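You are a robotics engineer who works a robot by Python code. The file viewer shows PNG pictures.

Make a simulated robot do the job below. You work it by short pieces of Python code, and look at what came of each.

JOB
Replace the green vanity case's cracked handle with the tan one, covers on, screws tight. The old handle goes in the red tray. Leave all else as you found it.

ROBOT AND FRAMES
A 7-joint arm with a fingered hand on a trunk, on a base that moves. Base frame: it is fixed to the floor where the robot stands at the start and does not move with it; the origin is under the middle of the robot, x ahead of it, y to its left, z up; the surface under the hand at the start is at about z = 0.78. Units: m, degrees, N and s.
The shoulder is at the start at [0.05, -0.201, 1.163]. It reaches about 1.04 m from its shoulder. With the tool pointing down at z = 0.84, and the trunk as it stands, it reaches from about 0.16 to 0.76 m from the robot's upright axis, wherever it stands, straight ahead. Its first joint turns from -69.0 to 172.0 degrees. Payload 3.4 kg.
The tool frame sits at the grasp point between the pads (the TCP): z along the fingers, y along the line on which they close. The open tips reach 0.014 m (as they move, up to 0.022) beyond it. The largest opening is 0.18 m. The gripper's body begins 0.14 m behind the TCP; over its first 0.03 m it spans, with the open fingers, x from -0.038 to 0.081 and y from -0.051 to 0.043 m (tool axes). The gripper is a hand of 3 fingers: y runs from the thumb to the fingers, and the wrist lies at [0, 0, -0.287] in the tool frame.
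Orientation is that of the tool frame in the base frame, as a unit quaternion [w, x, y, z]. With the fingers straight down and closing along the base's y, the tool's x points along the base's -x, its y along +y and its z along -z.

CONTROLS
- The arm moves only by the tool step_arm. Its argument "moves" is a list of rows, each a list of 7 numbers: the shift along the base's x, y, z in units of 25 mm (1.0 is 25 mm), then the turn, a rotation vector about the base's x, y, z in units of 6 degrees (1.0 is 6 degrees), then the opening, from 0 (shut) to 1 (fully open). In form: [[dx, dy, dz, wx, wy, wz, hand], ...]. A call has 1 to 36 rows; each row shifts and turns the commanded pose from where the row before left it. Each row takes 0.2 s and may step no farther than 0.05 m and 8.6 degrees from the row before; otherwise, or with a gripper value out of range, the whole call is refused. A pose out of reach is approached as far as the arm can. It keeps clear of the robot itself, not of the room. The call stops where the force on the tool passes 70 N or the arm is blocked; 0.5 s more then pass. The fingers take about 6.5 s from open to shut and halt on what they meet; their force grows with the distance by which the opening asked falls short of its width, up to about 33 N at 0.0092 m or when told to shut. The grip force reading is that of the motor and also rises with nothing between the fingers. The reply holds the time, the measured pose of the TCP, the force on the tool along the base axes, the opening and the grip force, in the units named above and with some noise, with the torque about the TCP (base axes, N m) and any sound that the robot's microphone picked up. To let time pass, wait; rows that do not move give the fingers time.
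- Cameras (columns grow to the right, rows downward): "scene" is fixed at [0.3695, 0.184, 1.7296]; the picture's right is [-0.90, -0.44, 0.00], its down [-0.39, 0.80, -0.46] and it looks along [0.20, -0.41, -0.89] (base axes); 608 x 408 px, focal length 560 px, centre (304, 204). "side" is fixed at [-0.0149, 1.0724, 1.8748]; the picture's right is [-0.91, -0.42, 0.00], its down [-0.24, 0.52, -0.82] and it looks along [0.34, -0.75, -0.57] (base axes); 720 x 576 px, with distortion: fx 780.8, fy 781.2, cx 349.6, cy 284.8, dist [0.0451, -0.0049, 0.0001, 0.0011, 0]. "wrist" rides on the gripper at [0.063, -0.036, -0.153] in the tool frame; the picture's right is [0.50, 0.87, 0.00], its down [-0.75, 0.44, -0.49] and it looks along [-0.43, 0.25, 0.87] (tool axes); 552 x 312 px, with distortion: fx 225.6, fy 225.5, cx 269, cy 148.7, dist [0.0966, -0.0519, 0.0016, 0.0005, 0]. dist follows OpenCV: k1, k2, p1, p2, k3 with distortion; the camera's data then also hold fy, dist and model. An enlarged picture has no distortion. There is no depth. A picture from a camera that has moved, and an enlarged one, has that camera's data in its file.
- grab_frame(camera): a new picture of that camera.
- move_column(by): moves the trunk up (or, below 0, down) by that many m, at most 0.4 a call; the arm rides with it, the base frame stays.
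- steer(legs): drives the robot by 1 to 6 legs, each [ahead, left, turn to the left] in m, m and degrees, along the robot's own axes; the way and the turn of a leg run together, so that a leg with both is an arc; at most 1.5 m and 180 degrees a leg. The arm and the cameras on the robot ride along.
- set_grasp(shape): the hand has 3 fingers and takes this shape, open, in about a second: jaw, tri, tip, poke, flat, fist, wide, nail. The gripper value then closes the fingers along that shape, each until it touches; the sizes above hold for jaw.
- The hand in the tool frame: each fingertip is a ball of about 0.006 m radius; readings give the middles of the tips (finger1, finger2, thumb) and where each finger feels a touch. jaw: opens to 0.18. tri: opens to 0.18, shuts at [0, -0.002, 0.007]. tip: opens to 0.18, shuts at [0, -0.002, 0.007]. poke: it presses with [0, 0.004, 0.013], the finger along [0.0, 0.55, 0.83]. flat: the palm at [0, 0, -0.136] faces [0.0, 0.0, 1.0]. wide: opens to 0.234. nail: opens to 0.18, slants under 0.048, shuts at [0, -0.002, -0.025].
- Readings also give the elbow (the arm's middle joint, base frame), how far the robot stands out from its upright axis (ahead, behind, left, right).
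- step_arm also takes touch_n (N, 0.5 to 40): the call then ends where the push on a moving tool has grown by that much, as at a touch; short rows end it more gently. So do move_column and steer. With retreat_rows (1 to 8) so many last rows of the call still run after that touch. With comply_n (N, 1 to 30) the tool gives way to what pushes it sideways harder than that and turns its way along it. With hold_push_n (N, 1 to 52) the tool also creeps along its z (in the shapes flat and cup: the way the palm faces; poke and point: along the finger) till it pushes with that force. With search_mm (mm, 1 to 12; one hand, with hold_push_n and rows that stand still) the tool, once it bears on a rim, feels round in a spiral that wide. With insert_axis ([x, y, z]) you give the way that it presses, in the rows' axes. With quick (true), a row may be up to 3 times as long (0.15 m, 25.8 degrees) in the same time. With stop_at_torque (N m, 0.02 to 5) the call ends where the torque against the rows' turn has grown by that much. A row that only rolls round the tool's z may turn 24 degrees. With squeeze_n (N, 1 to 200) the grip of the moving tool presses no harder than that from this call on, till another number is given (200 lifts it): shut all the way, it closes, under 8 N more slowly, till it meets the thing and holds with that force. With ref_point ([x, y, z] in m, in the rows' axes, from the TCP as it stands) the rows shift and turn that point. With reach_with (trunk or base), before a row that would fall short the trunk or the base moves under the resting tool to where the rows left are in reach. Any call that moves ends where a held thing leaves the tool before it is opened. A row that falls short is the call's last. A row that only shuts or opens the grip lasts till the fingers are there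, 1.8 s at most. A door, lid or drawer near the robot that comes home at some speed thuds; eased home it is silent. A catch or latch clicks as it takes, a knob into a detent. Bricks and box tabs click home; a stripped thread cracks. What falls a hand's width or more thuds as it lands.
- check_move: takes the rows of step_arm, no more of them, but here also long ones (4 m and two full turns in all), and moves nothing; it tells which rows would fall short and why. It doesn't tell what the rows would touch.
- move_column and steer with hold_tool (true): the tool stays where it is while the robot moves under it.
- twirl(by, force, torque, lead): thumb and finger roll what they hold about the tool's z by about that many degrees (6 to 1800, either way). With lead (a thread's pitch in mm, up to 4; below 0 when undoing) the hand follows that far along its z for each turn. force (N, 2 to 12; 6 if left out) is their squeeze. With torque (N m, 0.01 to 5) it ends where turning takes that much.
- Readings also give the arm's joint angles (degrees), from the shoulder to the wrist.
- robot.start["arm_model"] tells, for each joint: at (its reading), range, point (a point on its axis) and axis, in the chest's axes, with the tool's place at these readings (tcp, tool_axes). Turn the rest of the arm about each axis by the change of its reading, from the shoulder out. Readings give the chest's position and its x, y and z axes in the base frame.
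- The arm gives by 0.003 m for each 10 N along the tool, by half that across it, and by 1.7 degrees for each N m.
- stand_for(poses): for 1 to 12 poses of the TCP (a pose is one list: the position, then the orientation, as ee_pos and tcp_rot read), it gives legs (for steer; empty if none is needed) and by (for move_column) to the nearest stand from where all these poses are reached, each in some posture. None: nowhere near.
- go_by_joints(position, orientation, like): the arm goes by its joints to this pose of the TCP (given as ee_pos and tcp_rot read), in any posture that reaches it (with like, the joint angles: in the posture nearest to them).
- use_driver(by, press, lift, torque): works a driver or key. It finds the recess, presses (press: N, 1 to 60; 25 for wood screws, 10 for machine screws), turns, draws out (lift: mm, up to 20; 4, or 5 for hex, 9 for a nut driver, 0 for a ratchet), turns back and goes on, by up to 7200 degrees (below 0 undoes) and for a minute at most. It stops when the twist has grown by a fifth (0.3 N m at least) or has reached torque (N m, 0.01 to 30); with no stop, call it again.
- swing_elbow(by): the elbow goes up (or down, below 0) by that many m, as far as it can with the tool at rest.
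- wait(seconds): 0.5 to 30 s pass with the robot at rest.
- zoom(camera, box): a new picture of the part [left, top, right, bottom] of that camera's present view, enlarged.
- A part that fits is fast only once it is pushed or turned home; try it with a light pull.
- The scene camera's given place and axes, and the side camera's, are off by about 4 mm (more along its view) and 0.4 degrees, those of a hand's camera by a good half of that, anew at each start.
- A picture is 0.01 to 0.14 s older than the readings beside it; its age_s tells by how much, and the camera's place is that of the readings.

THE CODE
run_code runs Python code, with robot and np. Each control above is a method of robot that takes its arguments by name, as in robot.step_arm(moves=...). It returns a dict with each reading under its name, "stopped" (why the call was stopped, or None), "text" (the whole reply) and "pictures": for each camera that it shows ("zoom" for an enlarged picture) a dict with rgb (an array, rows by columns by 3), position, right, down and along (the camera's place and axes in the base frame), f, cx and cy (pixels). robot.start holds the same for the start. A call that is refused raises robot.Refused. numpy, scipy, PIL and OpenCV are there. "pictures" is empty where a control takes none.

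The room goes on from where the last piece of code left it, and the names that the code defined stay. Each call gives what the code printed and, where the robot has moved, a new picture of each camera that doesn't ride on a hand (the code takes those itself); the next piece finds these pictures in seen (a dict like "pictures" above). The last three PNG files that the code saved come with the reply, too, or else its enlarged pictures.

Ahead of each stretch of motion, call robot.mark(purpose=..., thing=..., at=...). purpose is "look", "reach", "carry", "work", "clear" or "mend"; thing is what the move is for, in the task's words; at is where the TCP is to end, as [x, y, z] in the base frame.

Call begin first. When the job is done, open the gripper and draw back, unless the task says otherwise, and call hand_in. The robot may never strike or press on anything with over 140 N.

Request:
begin()

```text
The code runs in /workdir/runs/start0.
time_s: 0.0
ee_pos: [0.446, -0.0518, 1.0597]
tcp_rot: [-0.001, 0.0, 1.0, 0.001]
contact_force: [-1.1, -0.1, -0.7]
torque: [0.0, -0.01, 0.03]
finger_gap: 0.18
gripper_force: 0.2
shape: jaw
fingertips: [[0.0826, 0.0481, 0.0069], [-0.0835, 0.0483, 0.0065], [0.0004, -0.0963, 0.0064]]
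joint angles: [98.6, 29.7, -64.9, 103.1, -81.1, 115.2, 165.9]
elbow: [0.3978, -0.3641, 1.1938]
trunk travel left (down, up): [-0.271, 0.272]
robot x, y, heading: [0.0026, -0.0007, -0.1]
stands out: [0.558, 0.255, 0.238, 0.449]
chest position: [0.0348, -0.0039, 1.1648]
chest axes: [[0.9946, 0.0003, -0.1038], [0.0, 1.0, 0.0033], [0.1038, -0.0033, 0.9946]]
at 0 s; pictures: scene, side
```

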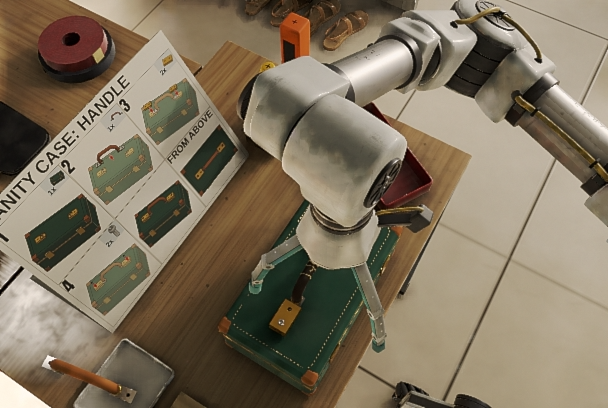

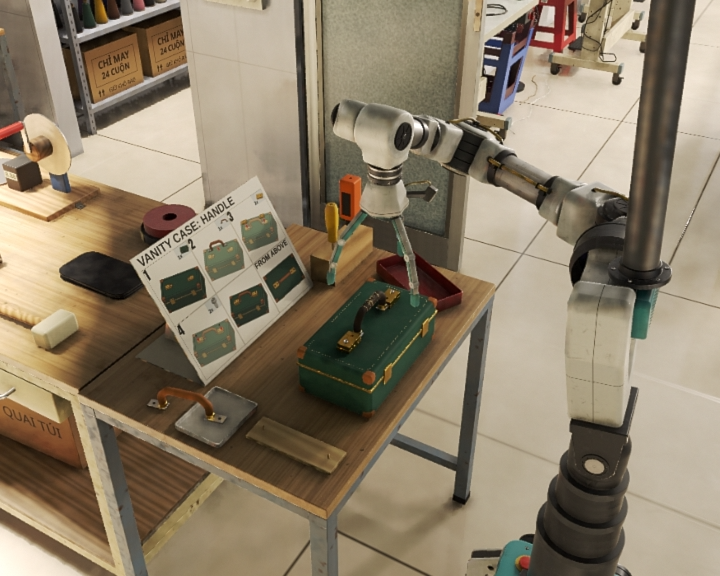

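```python
from PIL import Image
import json
def save(p,name): Image.fromarray(p['rgb']).save(name)
print({k:(v if k!='pictures' else list(v)) for k,v in robot.start.items()})
r=robot.zoom(camera='scene',box=[0,20,260,340]); save(r['pictures']['zoom'],'a.png'); print(r['pictures']['zoom']['rgb'].shape)
r=robot.zoom(camera='side',box=[280,240,470,430]); save(r['pictures']['zoom'],'b.png')
r=robot.grab_frame(camera='wrist'); save(r['pictures']['wrist'],'c.png')
print({k:v for k,v in r['pictures']['wrist'].items() if k!='rgb'})
```

```text
{'stopped': None, 'text': 'time_s: 0.0\nee_pos: [0.446, -0.0518, 1.0597]\ntcp_rot: [-0.001, 0.0, 1.0, 0.001]\ncontact_force: [-1.1, -0.1, -0.7]\ntorque: [0.0, -0.01, 0.03]\nfinger_gap: 0.18\ngripper_force: 0.2\nshape: jaw\nfingertips: [[0.0826, 0.0481, 0.0069], [-0.0835, 0.0483, 0.0065], [0.0004, -0.0963, 0.0064]]\njoint angles: [98.6, 29.7, -64.9, 103.1, -81.1, 115.2, 165.9]\nelbow: [0.3978, -0.3641, 1.1938]\ntrunk travel left (down, up): [-0.271, 0.272]\nrobot x, y, heading: [0.0026, -0.0007, -0.1]\nstands out: [0.558, 0.255, 0.238, 0.449]\nchest position: [0.0348, -0.0039, 1.1648]\nchest axes: [[0.9946, 0.0003, -0.1038], [0.0, 1.0, 0.0033], [0.1038, -0.0033, 0.9946]]', 'time_s': 0.0, 'ee_pos': [0.446, -0.0518, 1.0597], 'tcp_rot': [-0.001, 0.0, 1.0, 0.001], 'contact_force': [-1.1, -0.1, -0.7], 'torque': [0.0, -0.01, 0.03], 'finger_gap': 0.18, 'gripper_force': 0.2, 'shape': 'jaw', 'fingertips': [[0.0826, 0.0481, 0.0069], [-0.0835, 0.0483, 0.0065], [0.0004, -0.0963, 0.0064]], 'joint angles': [98.6, 29.7, -64.9, 103.1, -81.1, 115.2, 165.9], 'elbow': [0.3978, -0.3641, 1.1938], 'trunk travel left (down, up)': [-0.271, 0.272], 'robot x, y, heading': [0.0026, -0.0007, -0.1], 'stands out': [0.558, 0.255, 0.238, 0.449], 'chest position': [0.0348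, -0.0039, 1.1648], 'chest axes': [[0.9946, 0.0003, -0.1038], [0.0, 1.0, 0.0033], [0.1038, -0.0033, 0.9946]], 'pictures': ['scene', 'wrist', 'side'], 'arm_model': {'at': [98.57, 29.66, -64.94, 103.1, -81.14, 115.16, 165.92], 'range': [[-66.0, 170.0], [-23.0, 147.0], [-147.0, 147.0], [2.0, 144.0], [-164.0, 164.0], [-115.0, 115.0], [-172.0, 172.0]], 'point': [[0.0156, -0.1222, 0.0007], [0.0156, -0.1972, 0.0009], [0.1147, -0.2543, 0.0164], [0.3582, -0.3622, 0.0682], [0.4076, -0.2719, 0.1261], [0.3856, -0.0431, 0.2257], [0.3915, -0.0434, 0.1711]], 'axis': [[-0.0003, -1.0, 0.0033], [0.1527, -0.0033, -0.9883], [0.8586, -0.4947, 0.1343], [-0.3456, -0.3651, 0.8644], [0.1741, 0.8802, 0.4414], [-0.9643, 0.2432, -0.1047], [0.1065, -0.0055, -0.9943]], 'slides': [False, False, False, False, False, False, False], 'tcp': [0.4162, -0.0447, -0.0598], 'tool_axes': [[-0.9943, 0.0, -0.1065], [0.0006, 1.0, -0.0055], [0.1065, -0.0055, -0.9943]]}}
(408, 608, 3)
{'position': array([ 0.3829, -0.088 ,  1.2128]), 'right': array([-0.4998,  0.8661,  0.0032]), 'down': array([0.7546, 0.4336, 0.4925]), 'along': array([ 0.4251,  0.2486, -0.8703]), 'f': 225.6, 'cx': 269.0, 'cy': 148.7, 'fy': 225.5, 'dist': array([ 0.0966, -0.0519,  0.0016,  0.0005,  0.    ]), 'model': 'radial', 'age_s': 0.052}
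at 0 s; pictures: a.png, b.png, c.png
```

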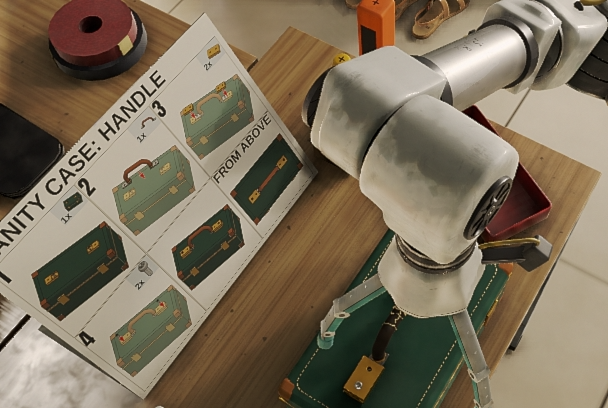

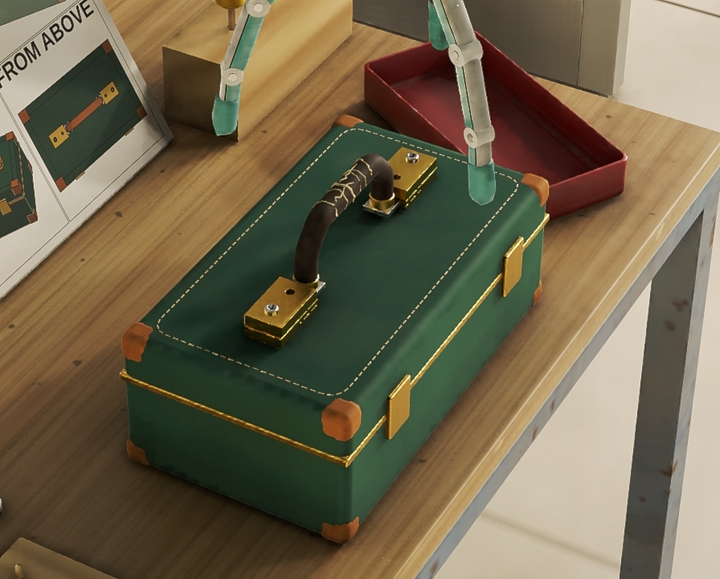

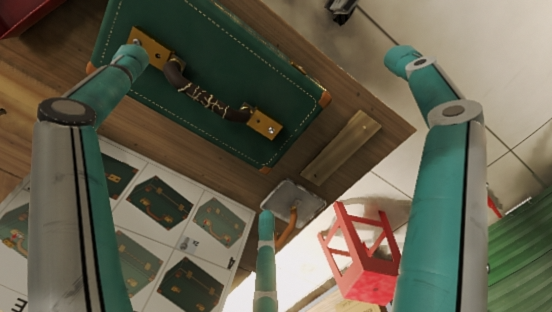

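```python
def Z(cam,box,name,scale=1.5):
    r=robot.zoom(camera=cam,box=box); p=r['pictures']['zoom']
    im=Image.fromarray(p['rgb'])
    if scale!=1: im=im.resize((int(im.width*scale),int(im.height*scale)),Image.LANCZOS)
    im.save(name); return p
Z('scene',[100,40,250,140],'a.png')
Z('scene',[10,130,190,280],'b.png')
Z('scene',[60,200,200,330],'c.png');
```

```text
at 0 s; pictures: a.png, b.png, c.png
```

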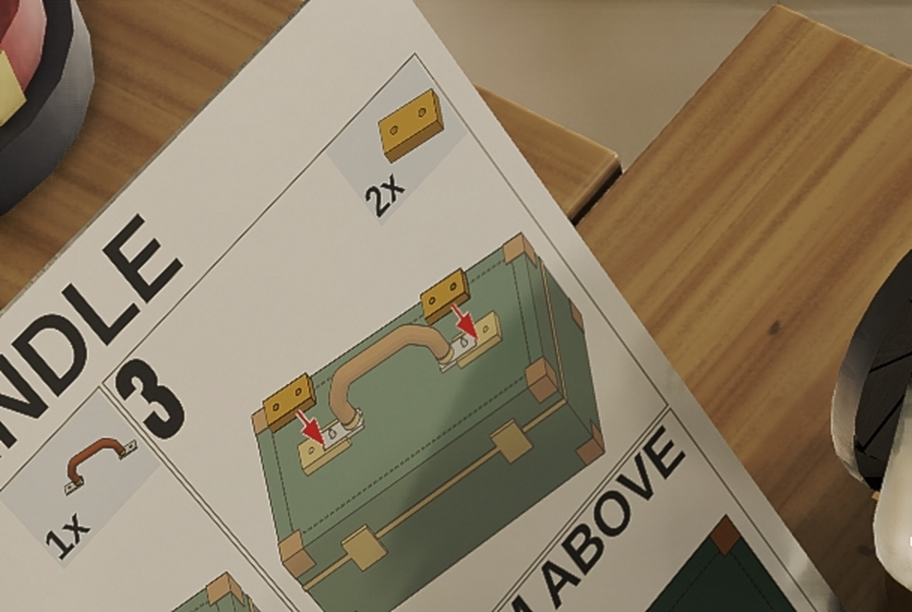

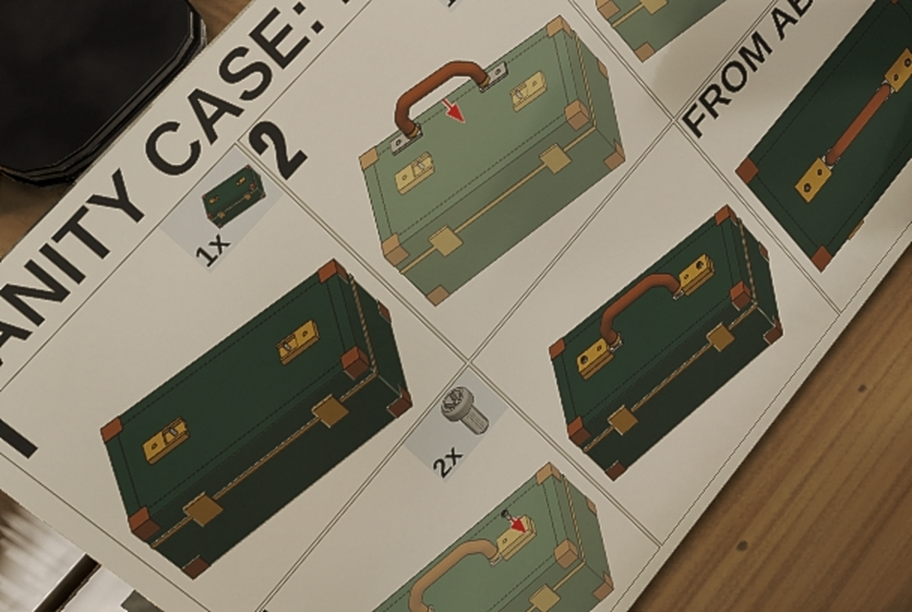

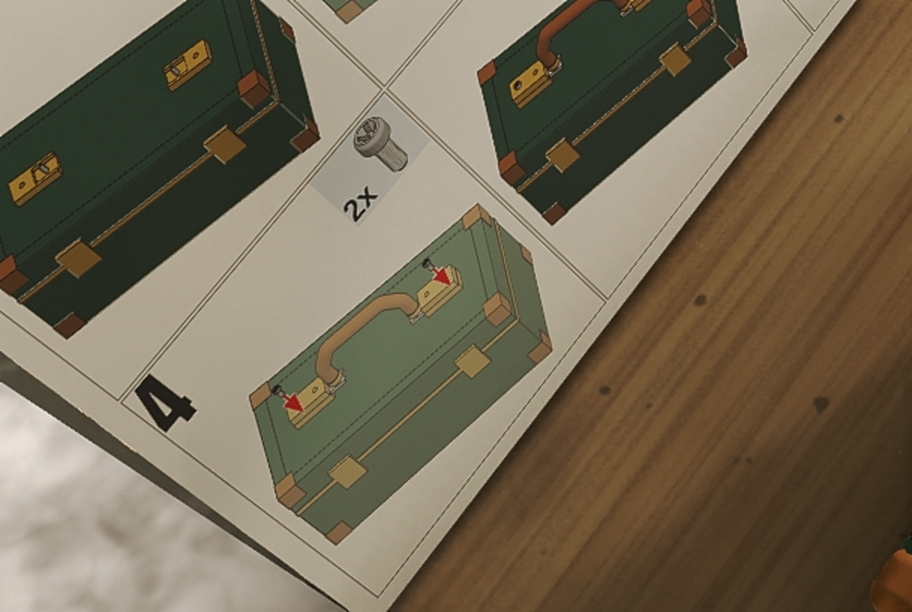

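```python
Z('side',[290,160,430,290],'a.png',1.3)
Z('side',[135,360,275,460],'b.png',1.3)
Z('side',[320,275,420,365],'c.png',1.3);
```

```text
at 0 s; pictures: a.png, b.png, c.png
```

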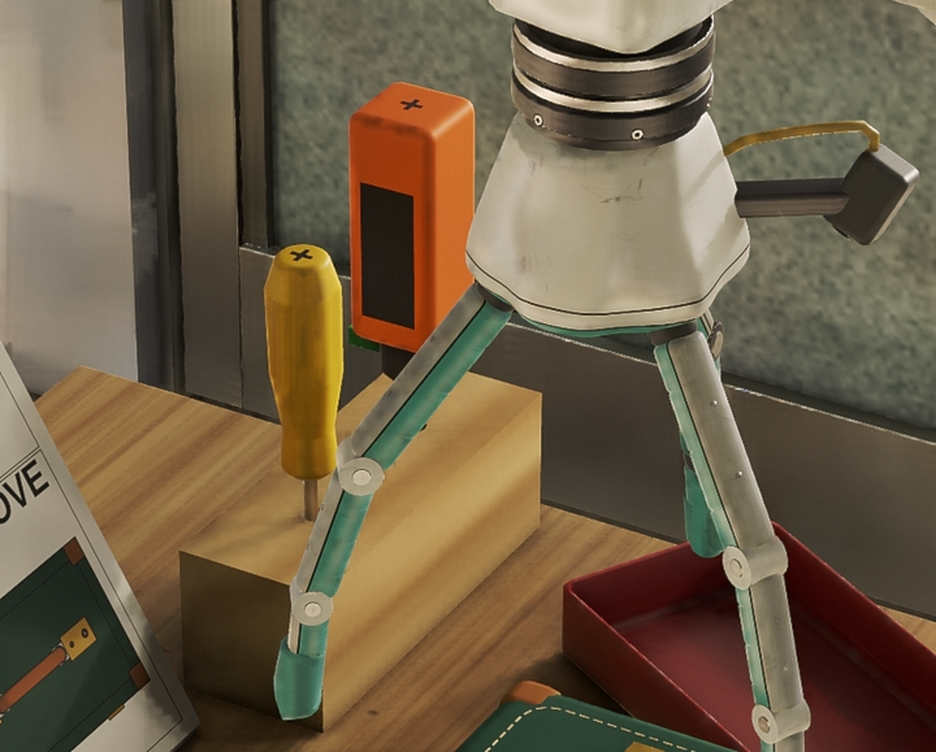

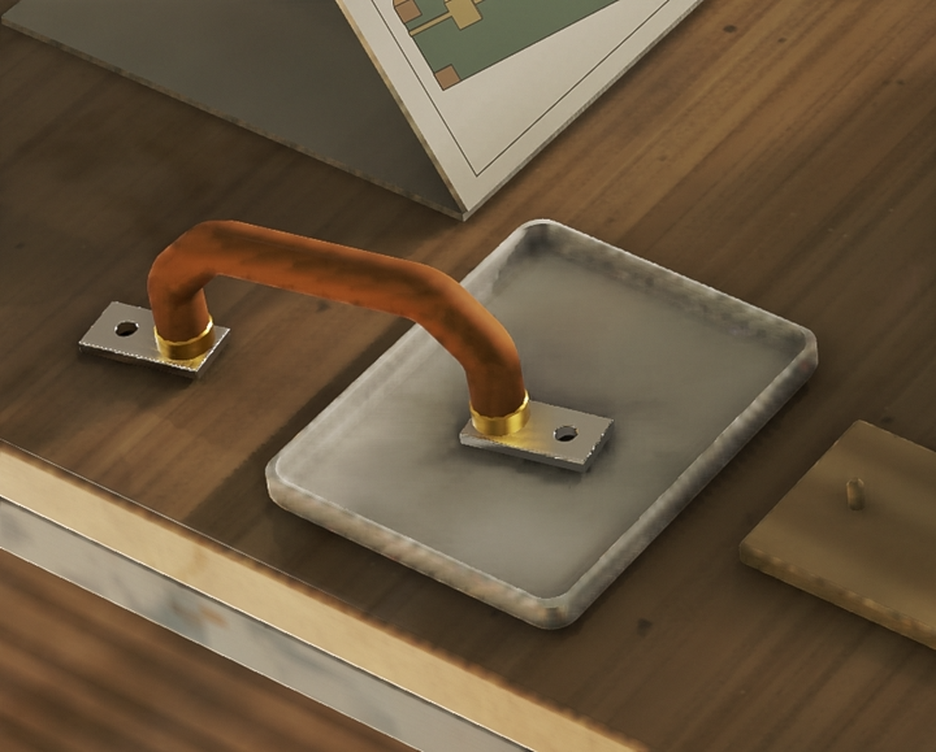

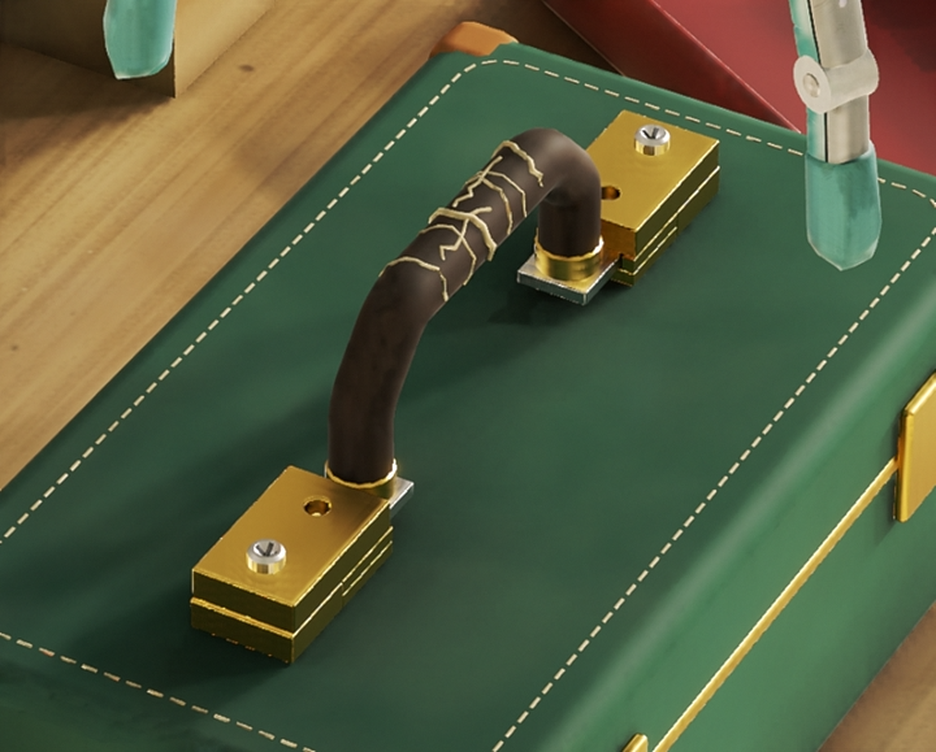

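```python
Z('side',[235,400,355,490],'a.png',1.3)
Z('scene',[30,320,220,408],'b.png',1.5)
Z('scene',[250,255,340,345],'c.png',1.5);
```

```text
at 0 s; pictures: a.png, b.png, c.png
```

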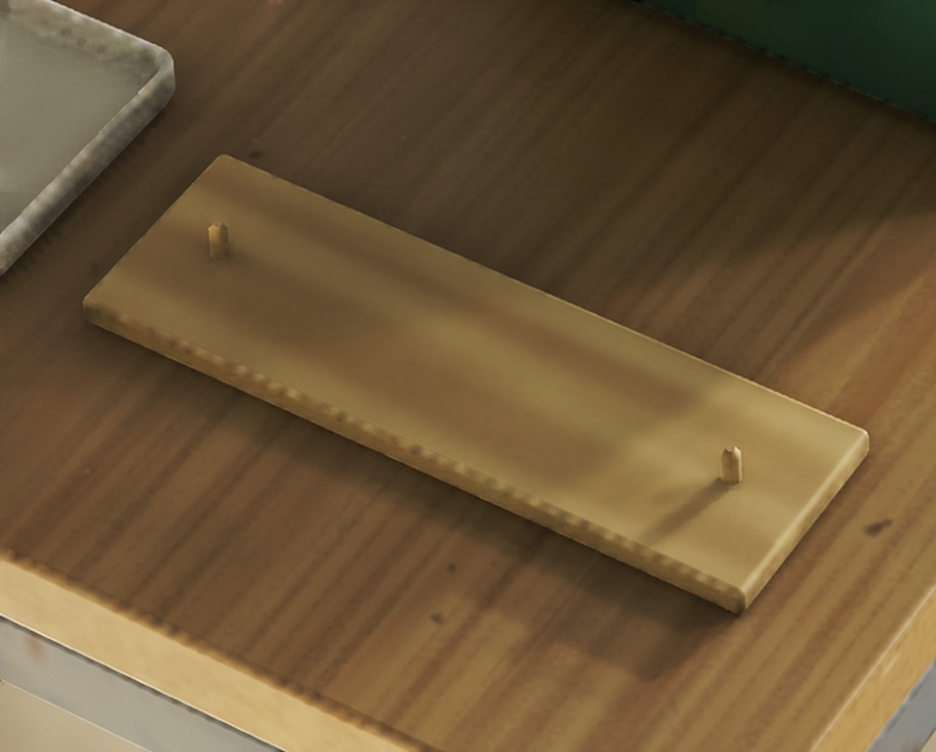

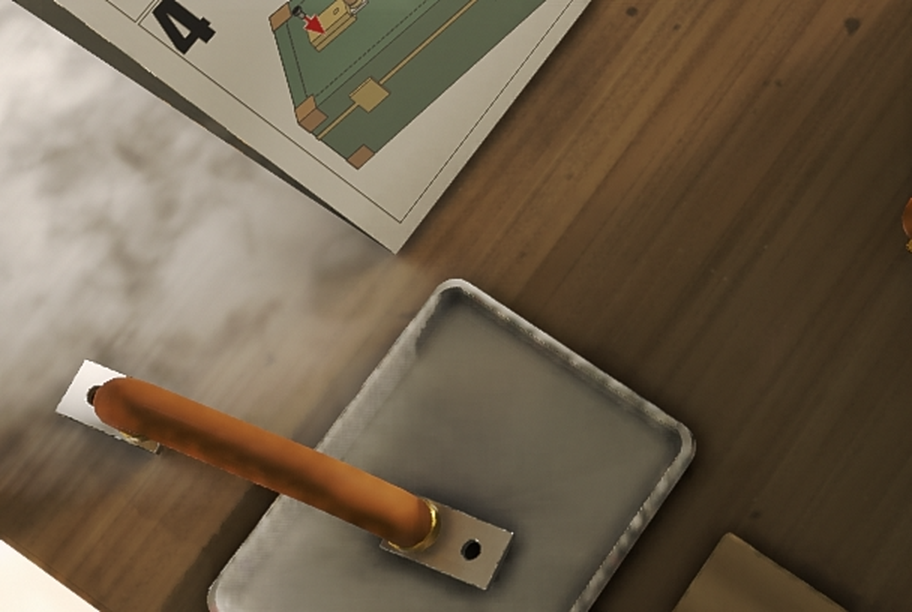

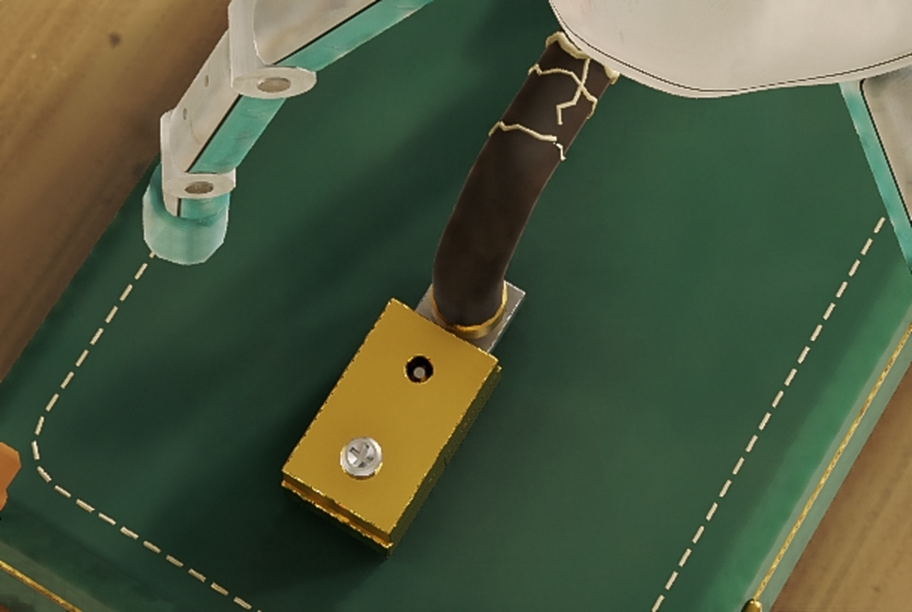

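```python
Z('scene',[240,0,340,80],'a.png',1.5)
Z('scene',[25,195,105,270],'b.png',1.5)
Z('side',[310,165,390,245],'c.png',1.3);
```

```text
at 0 s; pictures: a.png, b.png, c.png
```

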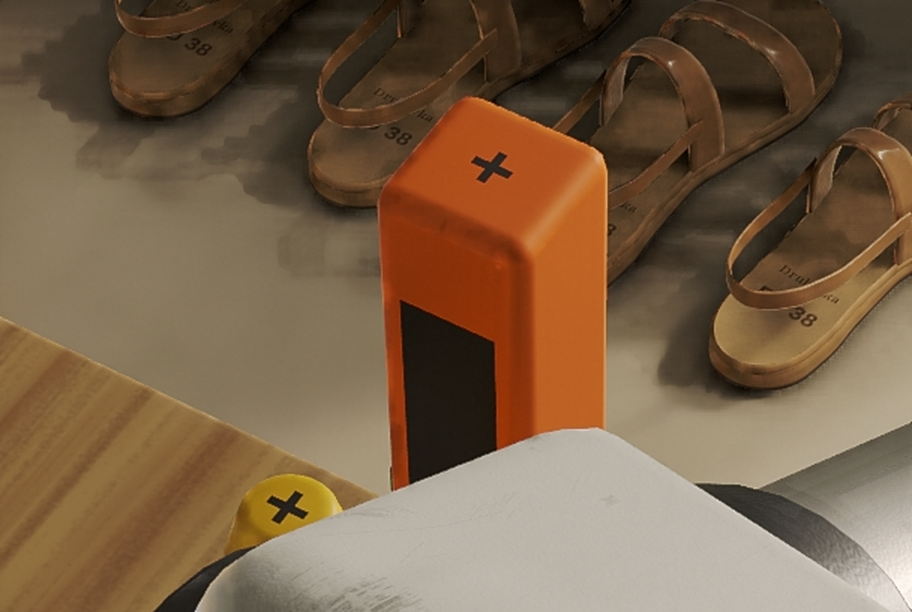

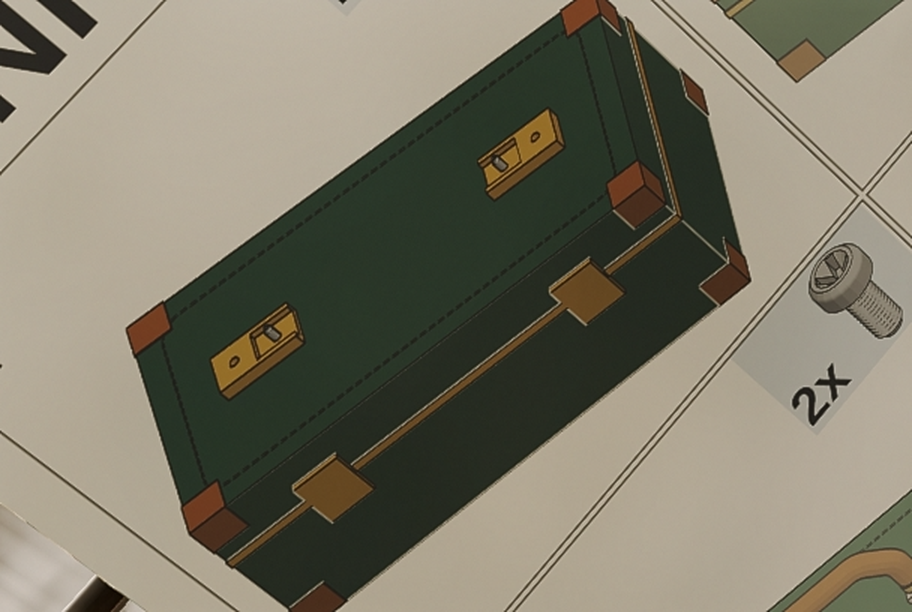

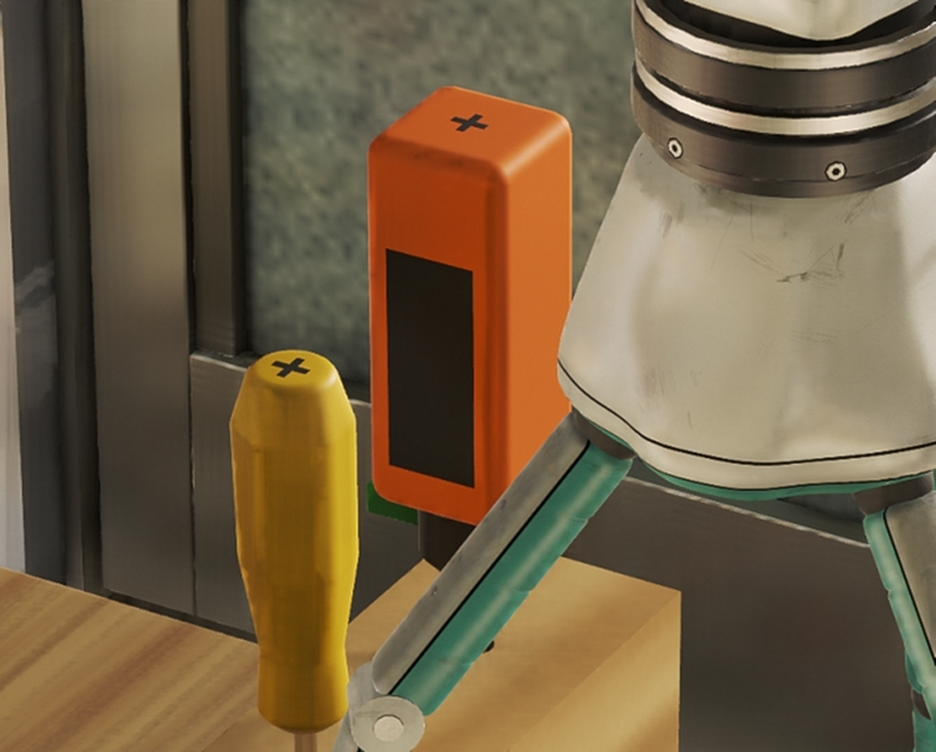

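```python
import cv2
from scipy.spatial.transform import Rotation as Rot
np.set_printoptions(precision=4,suppress=True,linewidth=150)
def ray(p,u,v):
    fy=p.get('fy',p['f'])
    if p.get('dist') is not None:
        K=np.array([[p['f'],0,p['cx']],[0,fy,p['cy']],[0,0,1.]])
        x,y=cv2.undistortPoints(np.array([[[u,v]]],float),K,np.array(p['dist']))[0,0]
    else: x,y=(u-p['cx'])/p['f'],(v-p['cy'])/fy
    d=np.array(p['along'])+x*np.array(p['right'])+y*np.array(p['down'])
    return np.array(p['position']),d/np.linalg.norm(d)
def proj(p,X):
    X=np.array(X)-p['position']; c=np.array([X@p['right'],X@p['down'],X@p['along']])
    x,y=c[0]/c[2],c[1]/c[2]
    if p.get('dist') is not None:
        k1,k2,p1,p2,k3=p['dist']; r2=x*x+y*y; s=1+k1*r2+k2*r2*r2+k3*r2**3
        x,y=x*s+2*p1*x*y+p2*(r2+2*x*x),y*s+p1*(r2+2*y*y)+2*p2*x*y
    return np.array([p['cx']+p['f']*x,p['cy']+p.get('fy',p['f'])*y])
def tri(obs):
    A=np.zeros((3,3));b=np.zeros(3);rs=[ray(*o) for o in obs]
    for o,d in rs:
        M=np.eye(3)-np.outer(d,d);A+=M;b+=M@o
    X=np.linalg.solve(A,b)
    return X,np.array([np.linalg.norm(np.cross(X-o,d)) for o,d in rs])
def onz(p,u,v,z):
    o,d=ray(p,u,v); return o+d*(z-o[2])/d[2]
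def cam(p): return {k:v for k,v in p.items() if k!='rgb'}
pa=Z('scene',[250,275,340,345],'a.png',1)
pb=Z('side',[320,275,420,365],'b.png',1)
pc=Z('wrist',[110,20,300,150],'c.png',1)
print(cam(pa),cam(pb),cam(pc),cam(robot.start['pictures']['scene']),cam(robot.start['pictures']['side']),sep='\n')
```

```text
{'position': array([0.3695, 0.184 , 1.7296]), 'right': array([-0.8981, -0.4397,  0.    ]), 'down': array([-0.3902,  0.797 , -0.4609]), 'along': array([ 0.2027, -0.414 , -0.8874]), 'f': 3266.8, 'cx': 356.5, 'cy': -413.8, 'age_s': 0.048}
{'position': array([-0.0149,  1.0724,  1.8748]), 'right': array([-0.9086, -0.4178,  0.    ]), 'down': array([-0.2385,  0.5188, -0.8209]), 'along': array([ 0.3429, -0.7459, -0.571 ]), 'f': 5025.1, 'cx': 228.8, 'cy': 62.7, 'age_s': 0.047}
{'position': array([ 0.3829, -0.088 ,  1.2128]), 'right': array([-0.4998,  0.8661,  0.0032]), 'down': array([0.7546, 0.4336, 0.4925]), 'along': array([ 0.4251,  0.2486, -0.8703]), 'f': 558.5, 'cx': 428.1, 'cy': 311.3, 'age_s': 0.052}
{'position': array([0.3695, 0.184 , 1.7296]), 'right': array([-0.8981, -0.4397,  0.    ]), 'down': array([-0.3902,  0.797 , -0.4609]), 'along': array([ 0.2027, -0.414 , -0.8874]), 'f': 560.5, 'cx': 304.0, 'cy': 204.0, 'age_s': 0.048}
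{'position': array([-0.0149,  1.0724,  1.8748]), 'right': array([-0.9086, -0.4178,  0.    ]), 'down': array([-0.2385,  0.5188, -0.8209]), 'along': array([ 0.3429, -0.7459, -0.571 ]), 'f': 780.8, 'cx': 349.6, 'cy': 284.8, 'fy': 781.2, 'dist': array([ 0.0451, -0.0049,  0.0001,  0.0011,  0.    ]), 'model': 'radial', 'age_s': 0.047}
at 0 s; pictures: a.png, b.png, c.png
```

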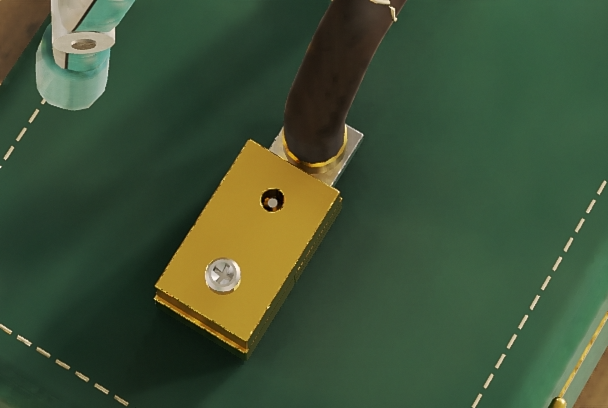

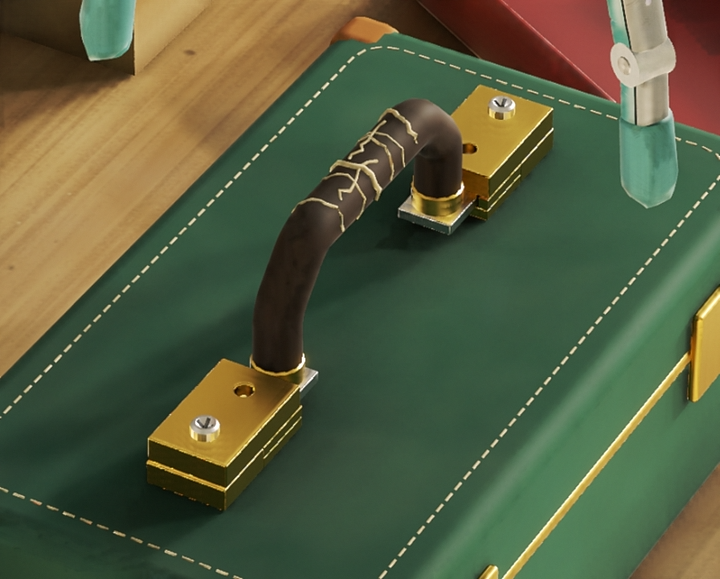

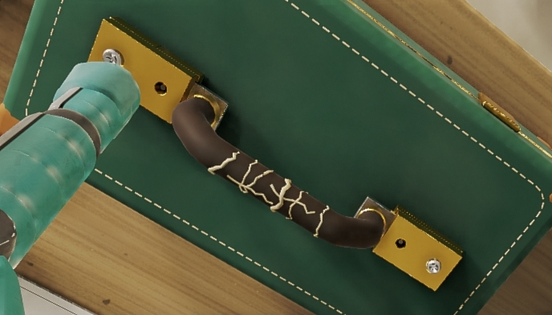

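```python
print('screwA',tri([(pa,223,273),(pb,205,423),(pc,434,267)]),tri([(pa,223,273),(pb,205,423)]))
print('holeA',tri([(pa,272.5,200),(pb,244,390),(pc,401,243.5)]))
print('screwB',tri([(pb,502,103),(pc,112,57)]))
print('holeB',tri([(pb,468,148),(pc,160.5,88)]))
cs=[((249,139),(223,358),(372,252)),((340,191),(300,385),(398,213)),((247,343),(226,466),(462,257)),((155,287),(148,438),(435,291))]
C=[]
for a,b,c in cs:
    X,e=tri([(pa,*a),(pb,*b),(pc,*c)]);C.append(X);print(X,e)
C=np.array(C);print(np.linalg.norm(C-np.roll(C,1,0),axis=1))
pd=Z('scene',[240,0,340,80],'a.png',1)
pe=Z('side',[300,165,400,295],'b.png',1)
print(cam(pd),cam(pe))
```

```text
screwA (array([ 0.499 , -0.0114,  0.9073]), array([0.0049, 0.007 , 0.0049])) (array([ 0.4956, -0.0081,  0.9104]), array([0.0053, 0.0053]))
holeA (array([ 0.4968, -0.0351,  0.9037]), array([0.005 , 0.0071, 0.005 ]))
screwB (array([ 0.4799, -0.2115,  0.9053]), array([0.005, 0.005]))
holeB (array([ 0.4825, -0.1871,  0.9024]), array([0.0055, 0.0055]))
[ 0.5098 -0.0473  0.9037] [0.0052 0.0073 0.0055]
[ 0.4821 -0.0455  0.9024] [0.0052 0.0068 0.0045]
[0.4862 0.0009 0.9035] [0.005  0.0069 0.0051]
[ 0.5137 -0.0015  0.9039] [0.0051 0.0071 0.0054]
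[0.0459 0.0277 0.0466 0.0276]
{'position': array([0.3695, 0.184 , 1.7296]), 'right': array([-0.8981, -0.4397,  0.    ]), 'down': array([-0.3902,  0.797 , -0.4609]), 'along': array([ 0.2027, -0.414 , -0.8874]), 'f': 2858.5, 'cx': 375.4, 'cy': 1040.4, 'age_s': 0.048} {'position': array([-0.0149,  1.0724,  1.8748]), 'right': array([-0.9086, -0.4178,  0.    ]), 'down': array([-0.2385,  0.5188, -0.8209]), 'along': array([ 0.3429, -0.7459, -0.571 ]), 'f': 3480.4, 'cx': 358.1, 'cy': 533.1, 'age_s': 0.047}
at 0 s; pictures: a.png, b.png
```

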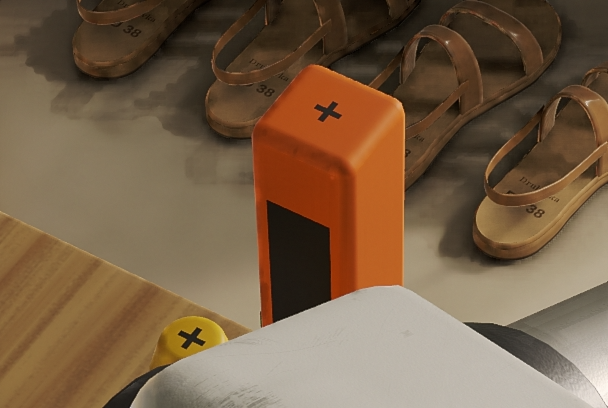

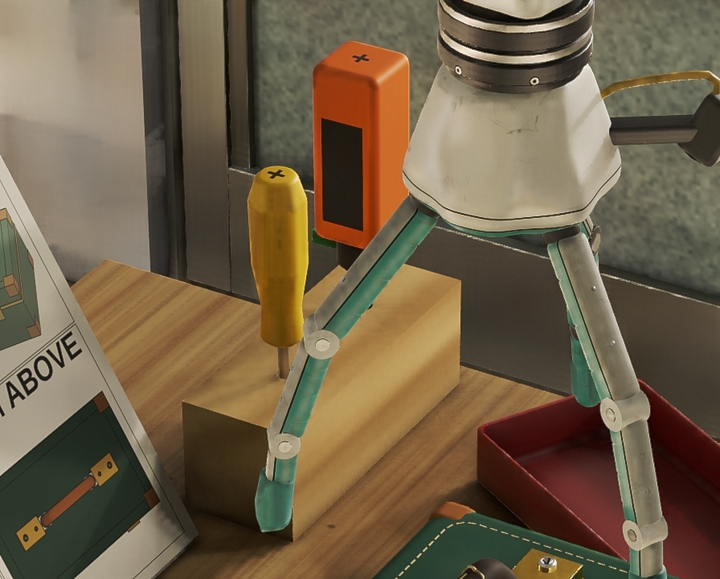

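```python
print('edrv top',tri([(pd,327.5,111.5),(pe,361,58)]))
print('ydrv top',tri([(pd,191.5,338),(pe,276,174)]))
for n,uv in dict(a=(185,508),b=(293,541),c=(459,388)).items(): print('block foot',n,onz(pe,*uv,0.78))
s=robot.start
def Rq(q): return Rot.from_quat([q[1],q[2],q[3],q[0]])
R0=Rq(s['tcp_rot']).as_matrix(); P0=np.array(s['ee_pos'])
tips=[P0+R0@np.array(t) for t in s['fingertips']]
from PIL import ImageDraw
def mark_img(p,pts,name,scale=1.5,r=None):
    im=Image.fromarray(p['rgb']); im=im.resize((int(im.width*scale),int(im.height*scale)),Image.LANCZOS); d=ImageDraw.Draw(im)
    for X in pts:
        u,v=(proj(p,X)+0.5)*scale-0.5
        if r:
            rr=r*p['f']/((np.array(X)-p['position'])@p['along'])*scale; d.ellipse([u-rr,v-rr,u+rr,v+rr],outline=(255,0,0))
        d.line([u-4,v,u+4,v],fill=(255,0,255));d.line([u,v-4,u,v+4],fill=(255,0,255))
    im.save(name)
pf=Z('scene',[235,255,400,365],'a.png',1); mark_img(pf,tips,'a.png',r=0.006)
pg=Z('side',[320,235,430,320],'b.png',1); mark_img(pg,tips,'b.png',r=0.006)
pw0=robot.grab_frame(camera='wrist')['pictures']['wrist']; mark_img(pw0,tips,'c.png',2,r=0.006)
```

```text
edrv top (array([ 0.6996, -0.4688,  1.0084]), array([0.007, 0.007]))
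ydrv top (array([ 0.7085, -0.3816,  0.9789]), array([0.0066, 0.0066]))
block foot a [ 0.7403 -0.3397  0.78  ]
block foot b [ 0.6719 -0.3359  0.78  ]
block foot c [ 0.651  -0.5177  0.78  ]
at 0 s; pictures: a.png, b.png, c.png
```

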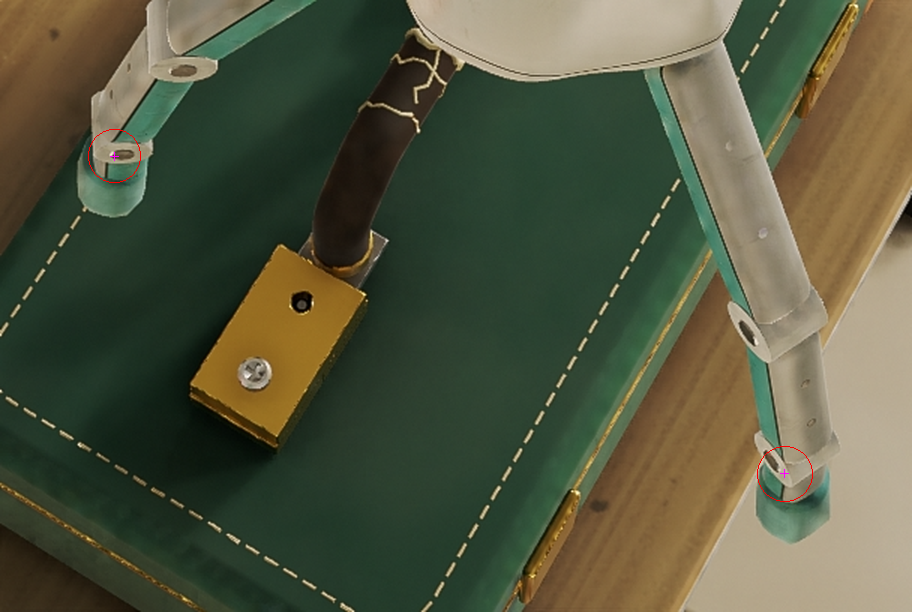

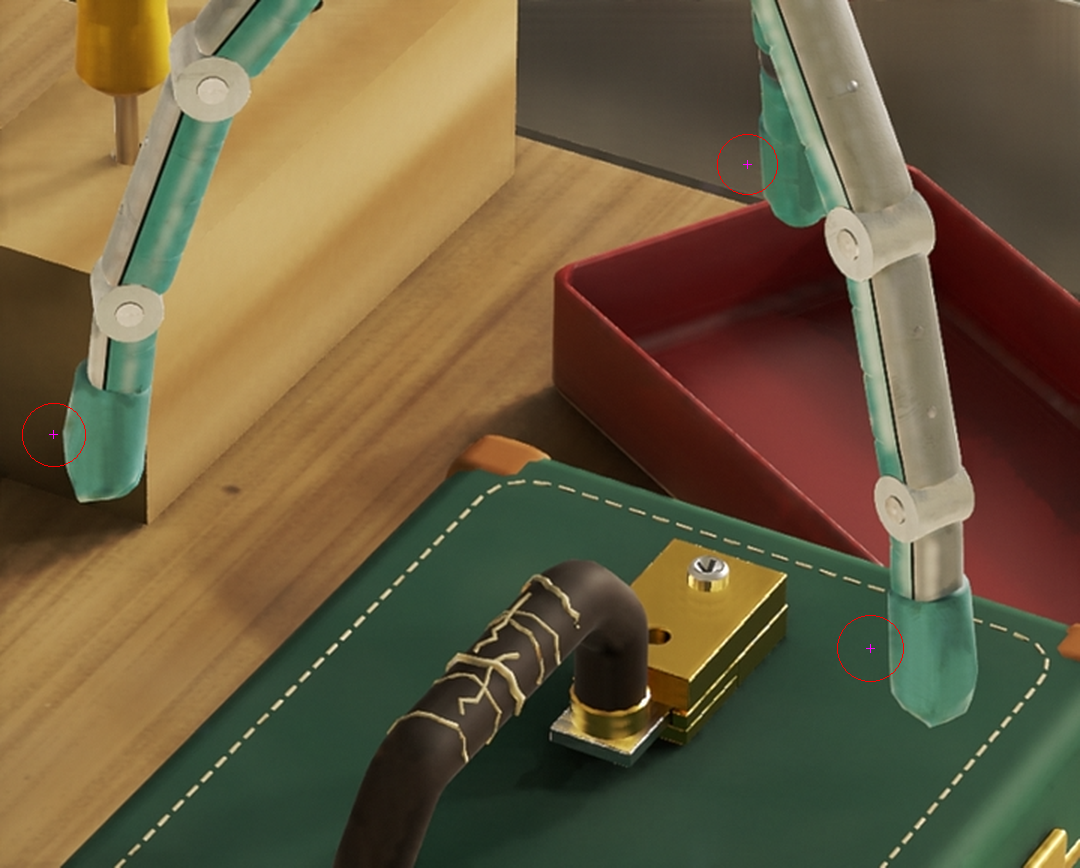

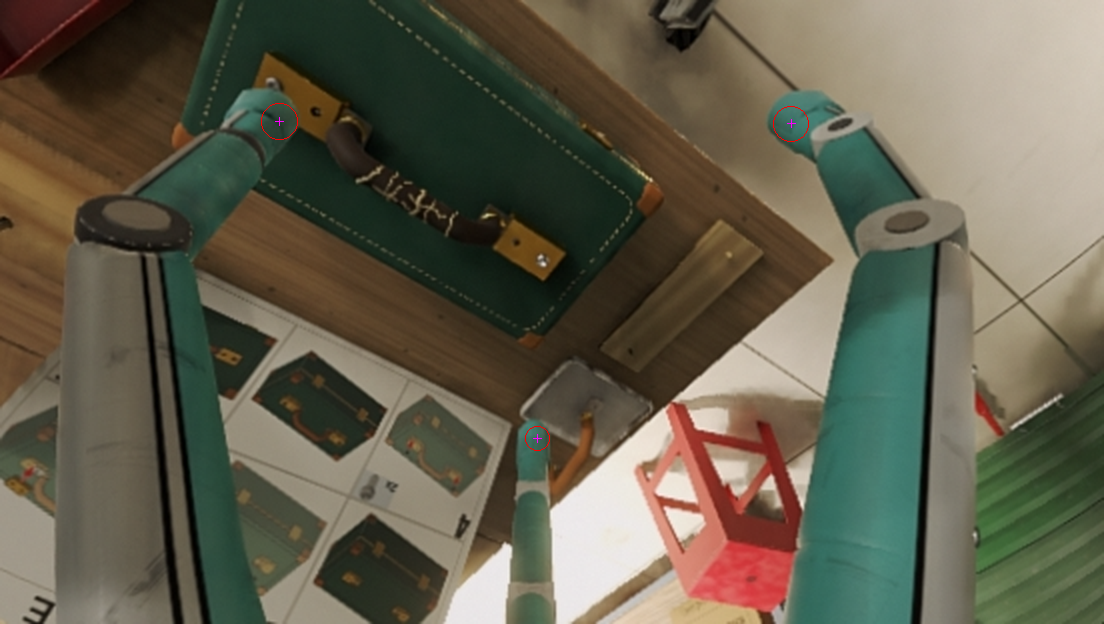

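```python
import time
ph=Z('scene',[30,320,220,408],'a.png',1)
pi_=Z('side',[135,360,355,490],'b.png',1)
pj=Z('wrist',[240,90,420,260],'c.png',1)
```

```text
at 0 s; pictures: a.png, b.png, c.png
```

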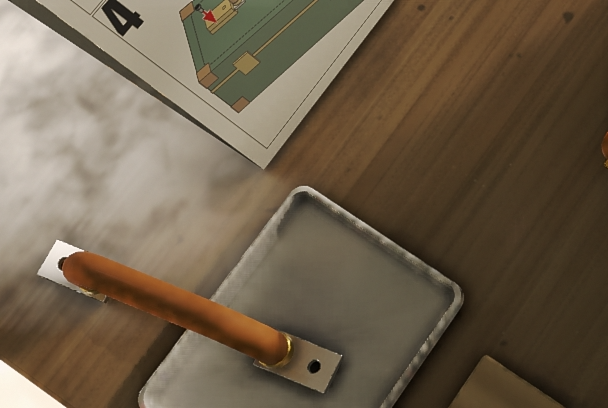

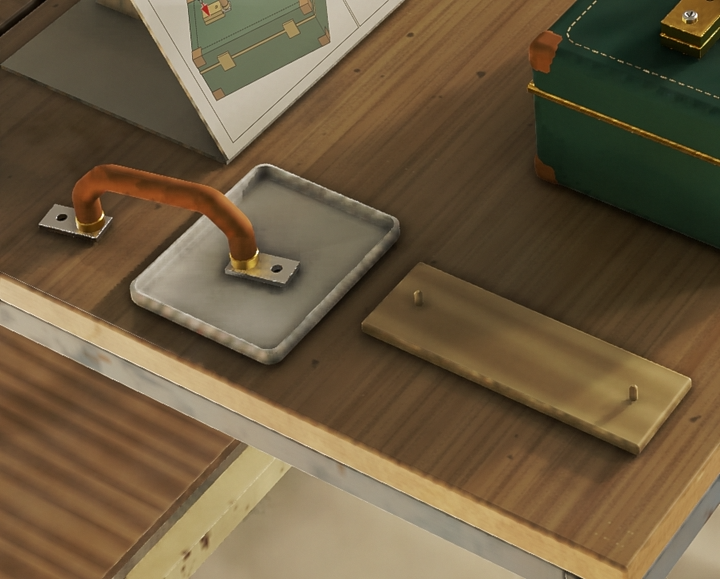

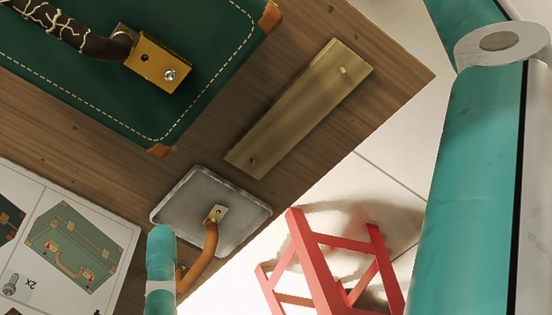

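```python
print('newhole near',tri([(ph,314,366),(pi_,277,268.5),(pj,219,212.5)]))
print('newhole far',tri([(ph,63,264),(pi_,62,217)]))
print('peg1',tri([(pi_,418,290),(pj,252.5,161)]),'peg2',tri([(pi_,633,385),(pj,344,71)]))
for uv in [(263,165),(400,222),(272,356),(131,285)]: print('dish',onz(pi_,*uv,0.79))
for uv in [(421,262),(692,379),(639,447),(361,324)]: print('board',onz(pi_,*uv,0.79))
print('table corner',onz(pj,437,77,0.78))
ps=robot.start['pictures']['side']; psc=robot.start['pictures']['scene']
for uv in [(377,263),(412,252),(462,291),(428,303)]: print('tray',onz(ps,*uv,0.81))
for uv in [(495,283),(328,514),(79,392),(296,222)]: print('table',onz(ps,*uv,0.78))
print('sheet top',tri([(psc,161,30),(ps,256,176)]),'bottom',onz(psc,248,155,.78),onz(psc,112,333,.78))
q=[0,0,1,0]
for poses in ([[0.70,-0.47,0.97]+q,[0.70,-0.47,1.08]+q,[0.5,-0.01,1.09]+q,[0.48,-0.21,0.9]+q],[[0.69,0.19,0.83]+q,[0.5,-0.1,0.95]+q],[[0.70,-0.47,0.97]+q,[0.70,-0.47,1.08]+q,[0.5,-0.01,1.09]+q,[0.48,-0.21,0.9]+q,[0.69,0.19,0.83]+q]):
    print(robot.stand_for(poses=poses)['text'])
```

```text
newhole near (array([0.6845, 0.1748, 0.7888]), array([0.0053, 0.0072, 0.0059]))
newhole far (array([0.8244, 0.1931, 0.7909]), array([0.0053, 0.0053]))
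peg1 (array([0.5928, 0.158 , 0.794 ]), array([0.0037, 0.0037])) peg2 (array([0.4458, 0.1733, 0.7938]), array([0.0043, 0.0043]))
dish [0.733  0.1018 0.79  ]
dish [0.6295 0.1105 0.79  ]
dish [0.6403 0.2367 0.79  ]
dish [0.7468 0.2233 0.79  ]
board [0.6007 0.135  0.79  ]
board [0.4144 0.1523 0.79  ]
board [0.4198 0.21   0.79  ]
board [0.607  0.1938 0.79  ]
table corner [0.4056 0.2791 0.78  ]
tray [ 0.6023 -0.4333  0.81  ]
tray [ 0.5414 -0.5173  0.81  ]
tray [ 0.373 -0.406  0.81 ]
tray [ 0.4293 -0.3273  0.81  ]
table [ 0.321  -0.5141  0.78  ]
table [0.3879 0.2857 0.78  ]
table [0.9848 0.2213 0.78  ]
table [ 0.9052 -0.5728  0.78  ]
sheet top (array([ 0.8686, -0.3179,  1.0492]), array([0.0055, 0.0055])) bottom [ 0.7356 -0.3089  0.78  ] [0.7715 0.1076 0.78  ]
legs: [[0.15, 0.0, 0.0]]
by: 0.0
legs: [[0.15, 0.0, 0.0]]
by: -0.1
legs: [[0.15, 0.0, 0.0]]
by: -0.1
at 0 s; pictures: scene, side
```

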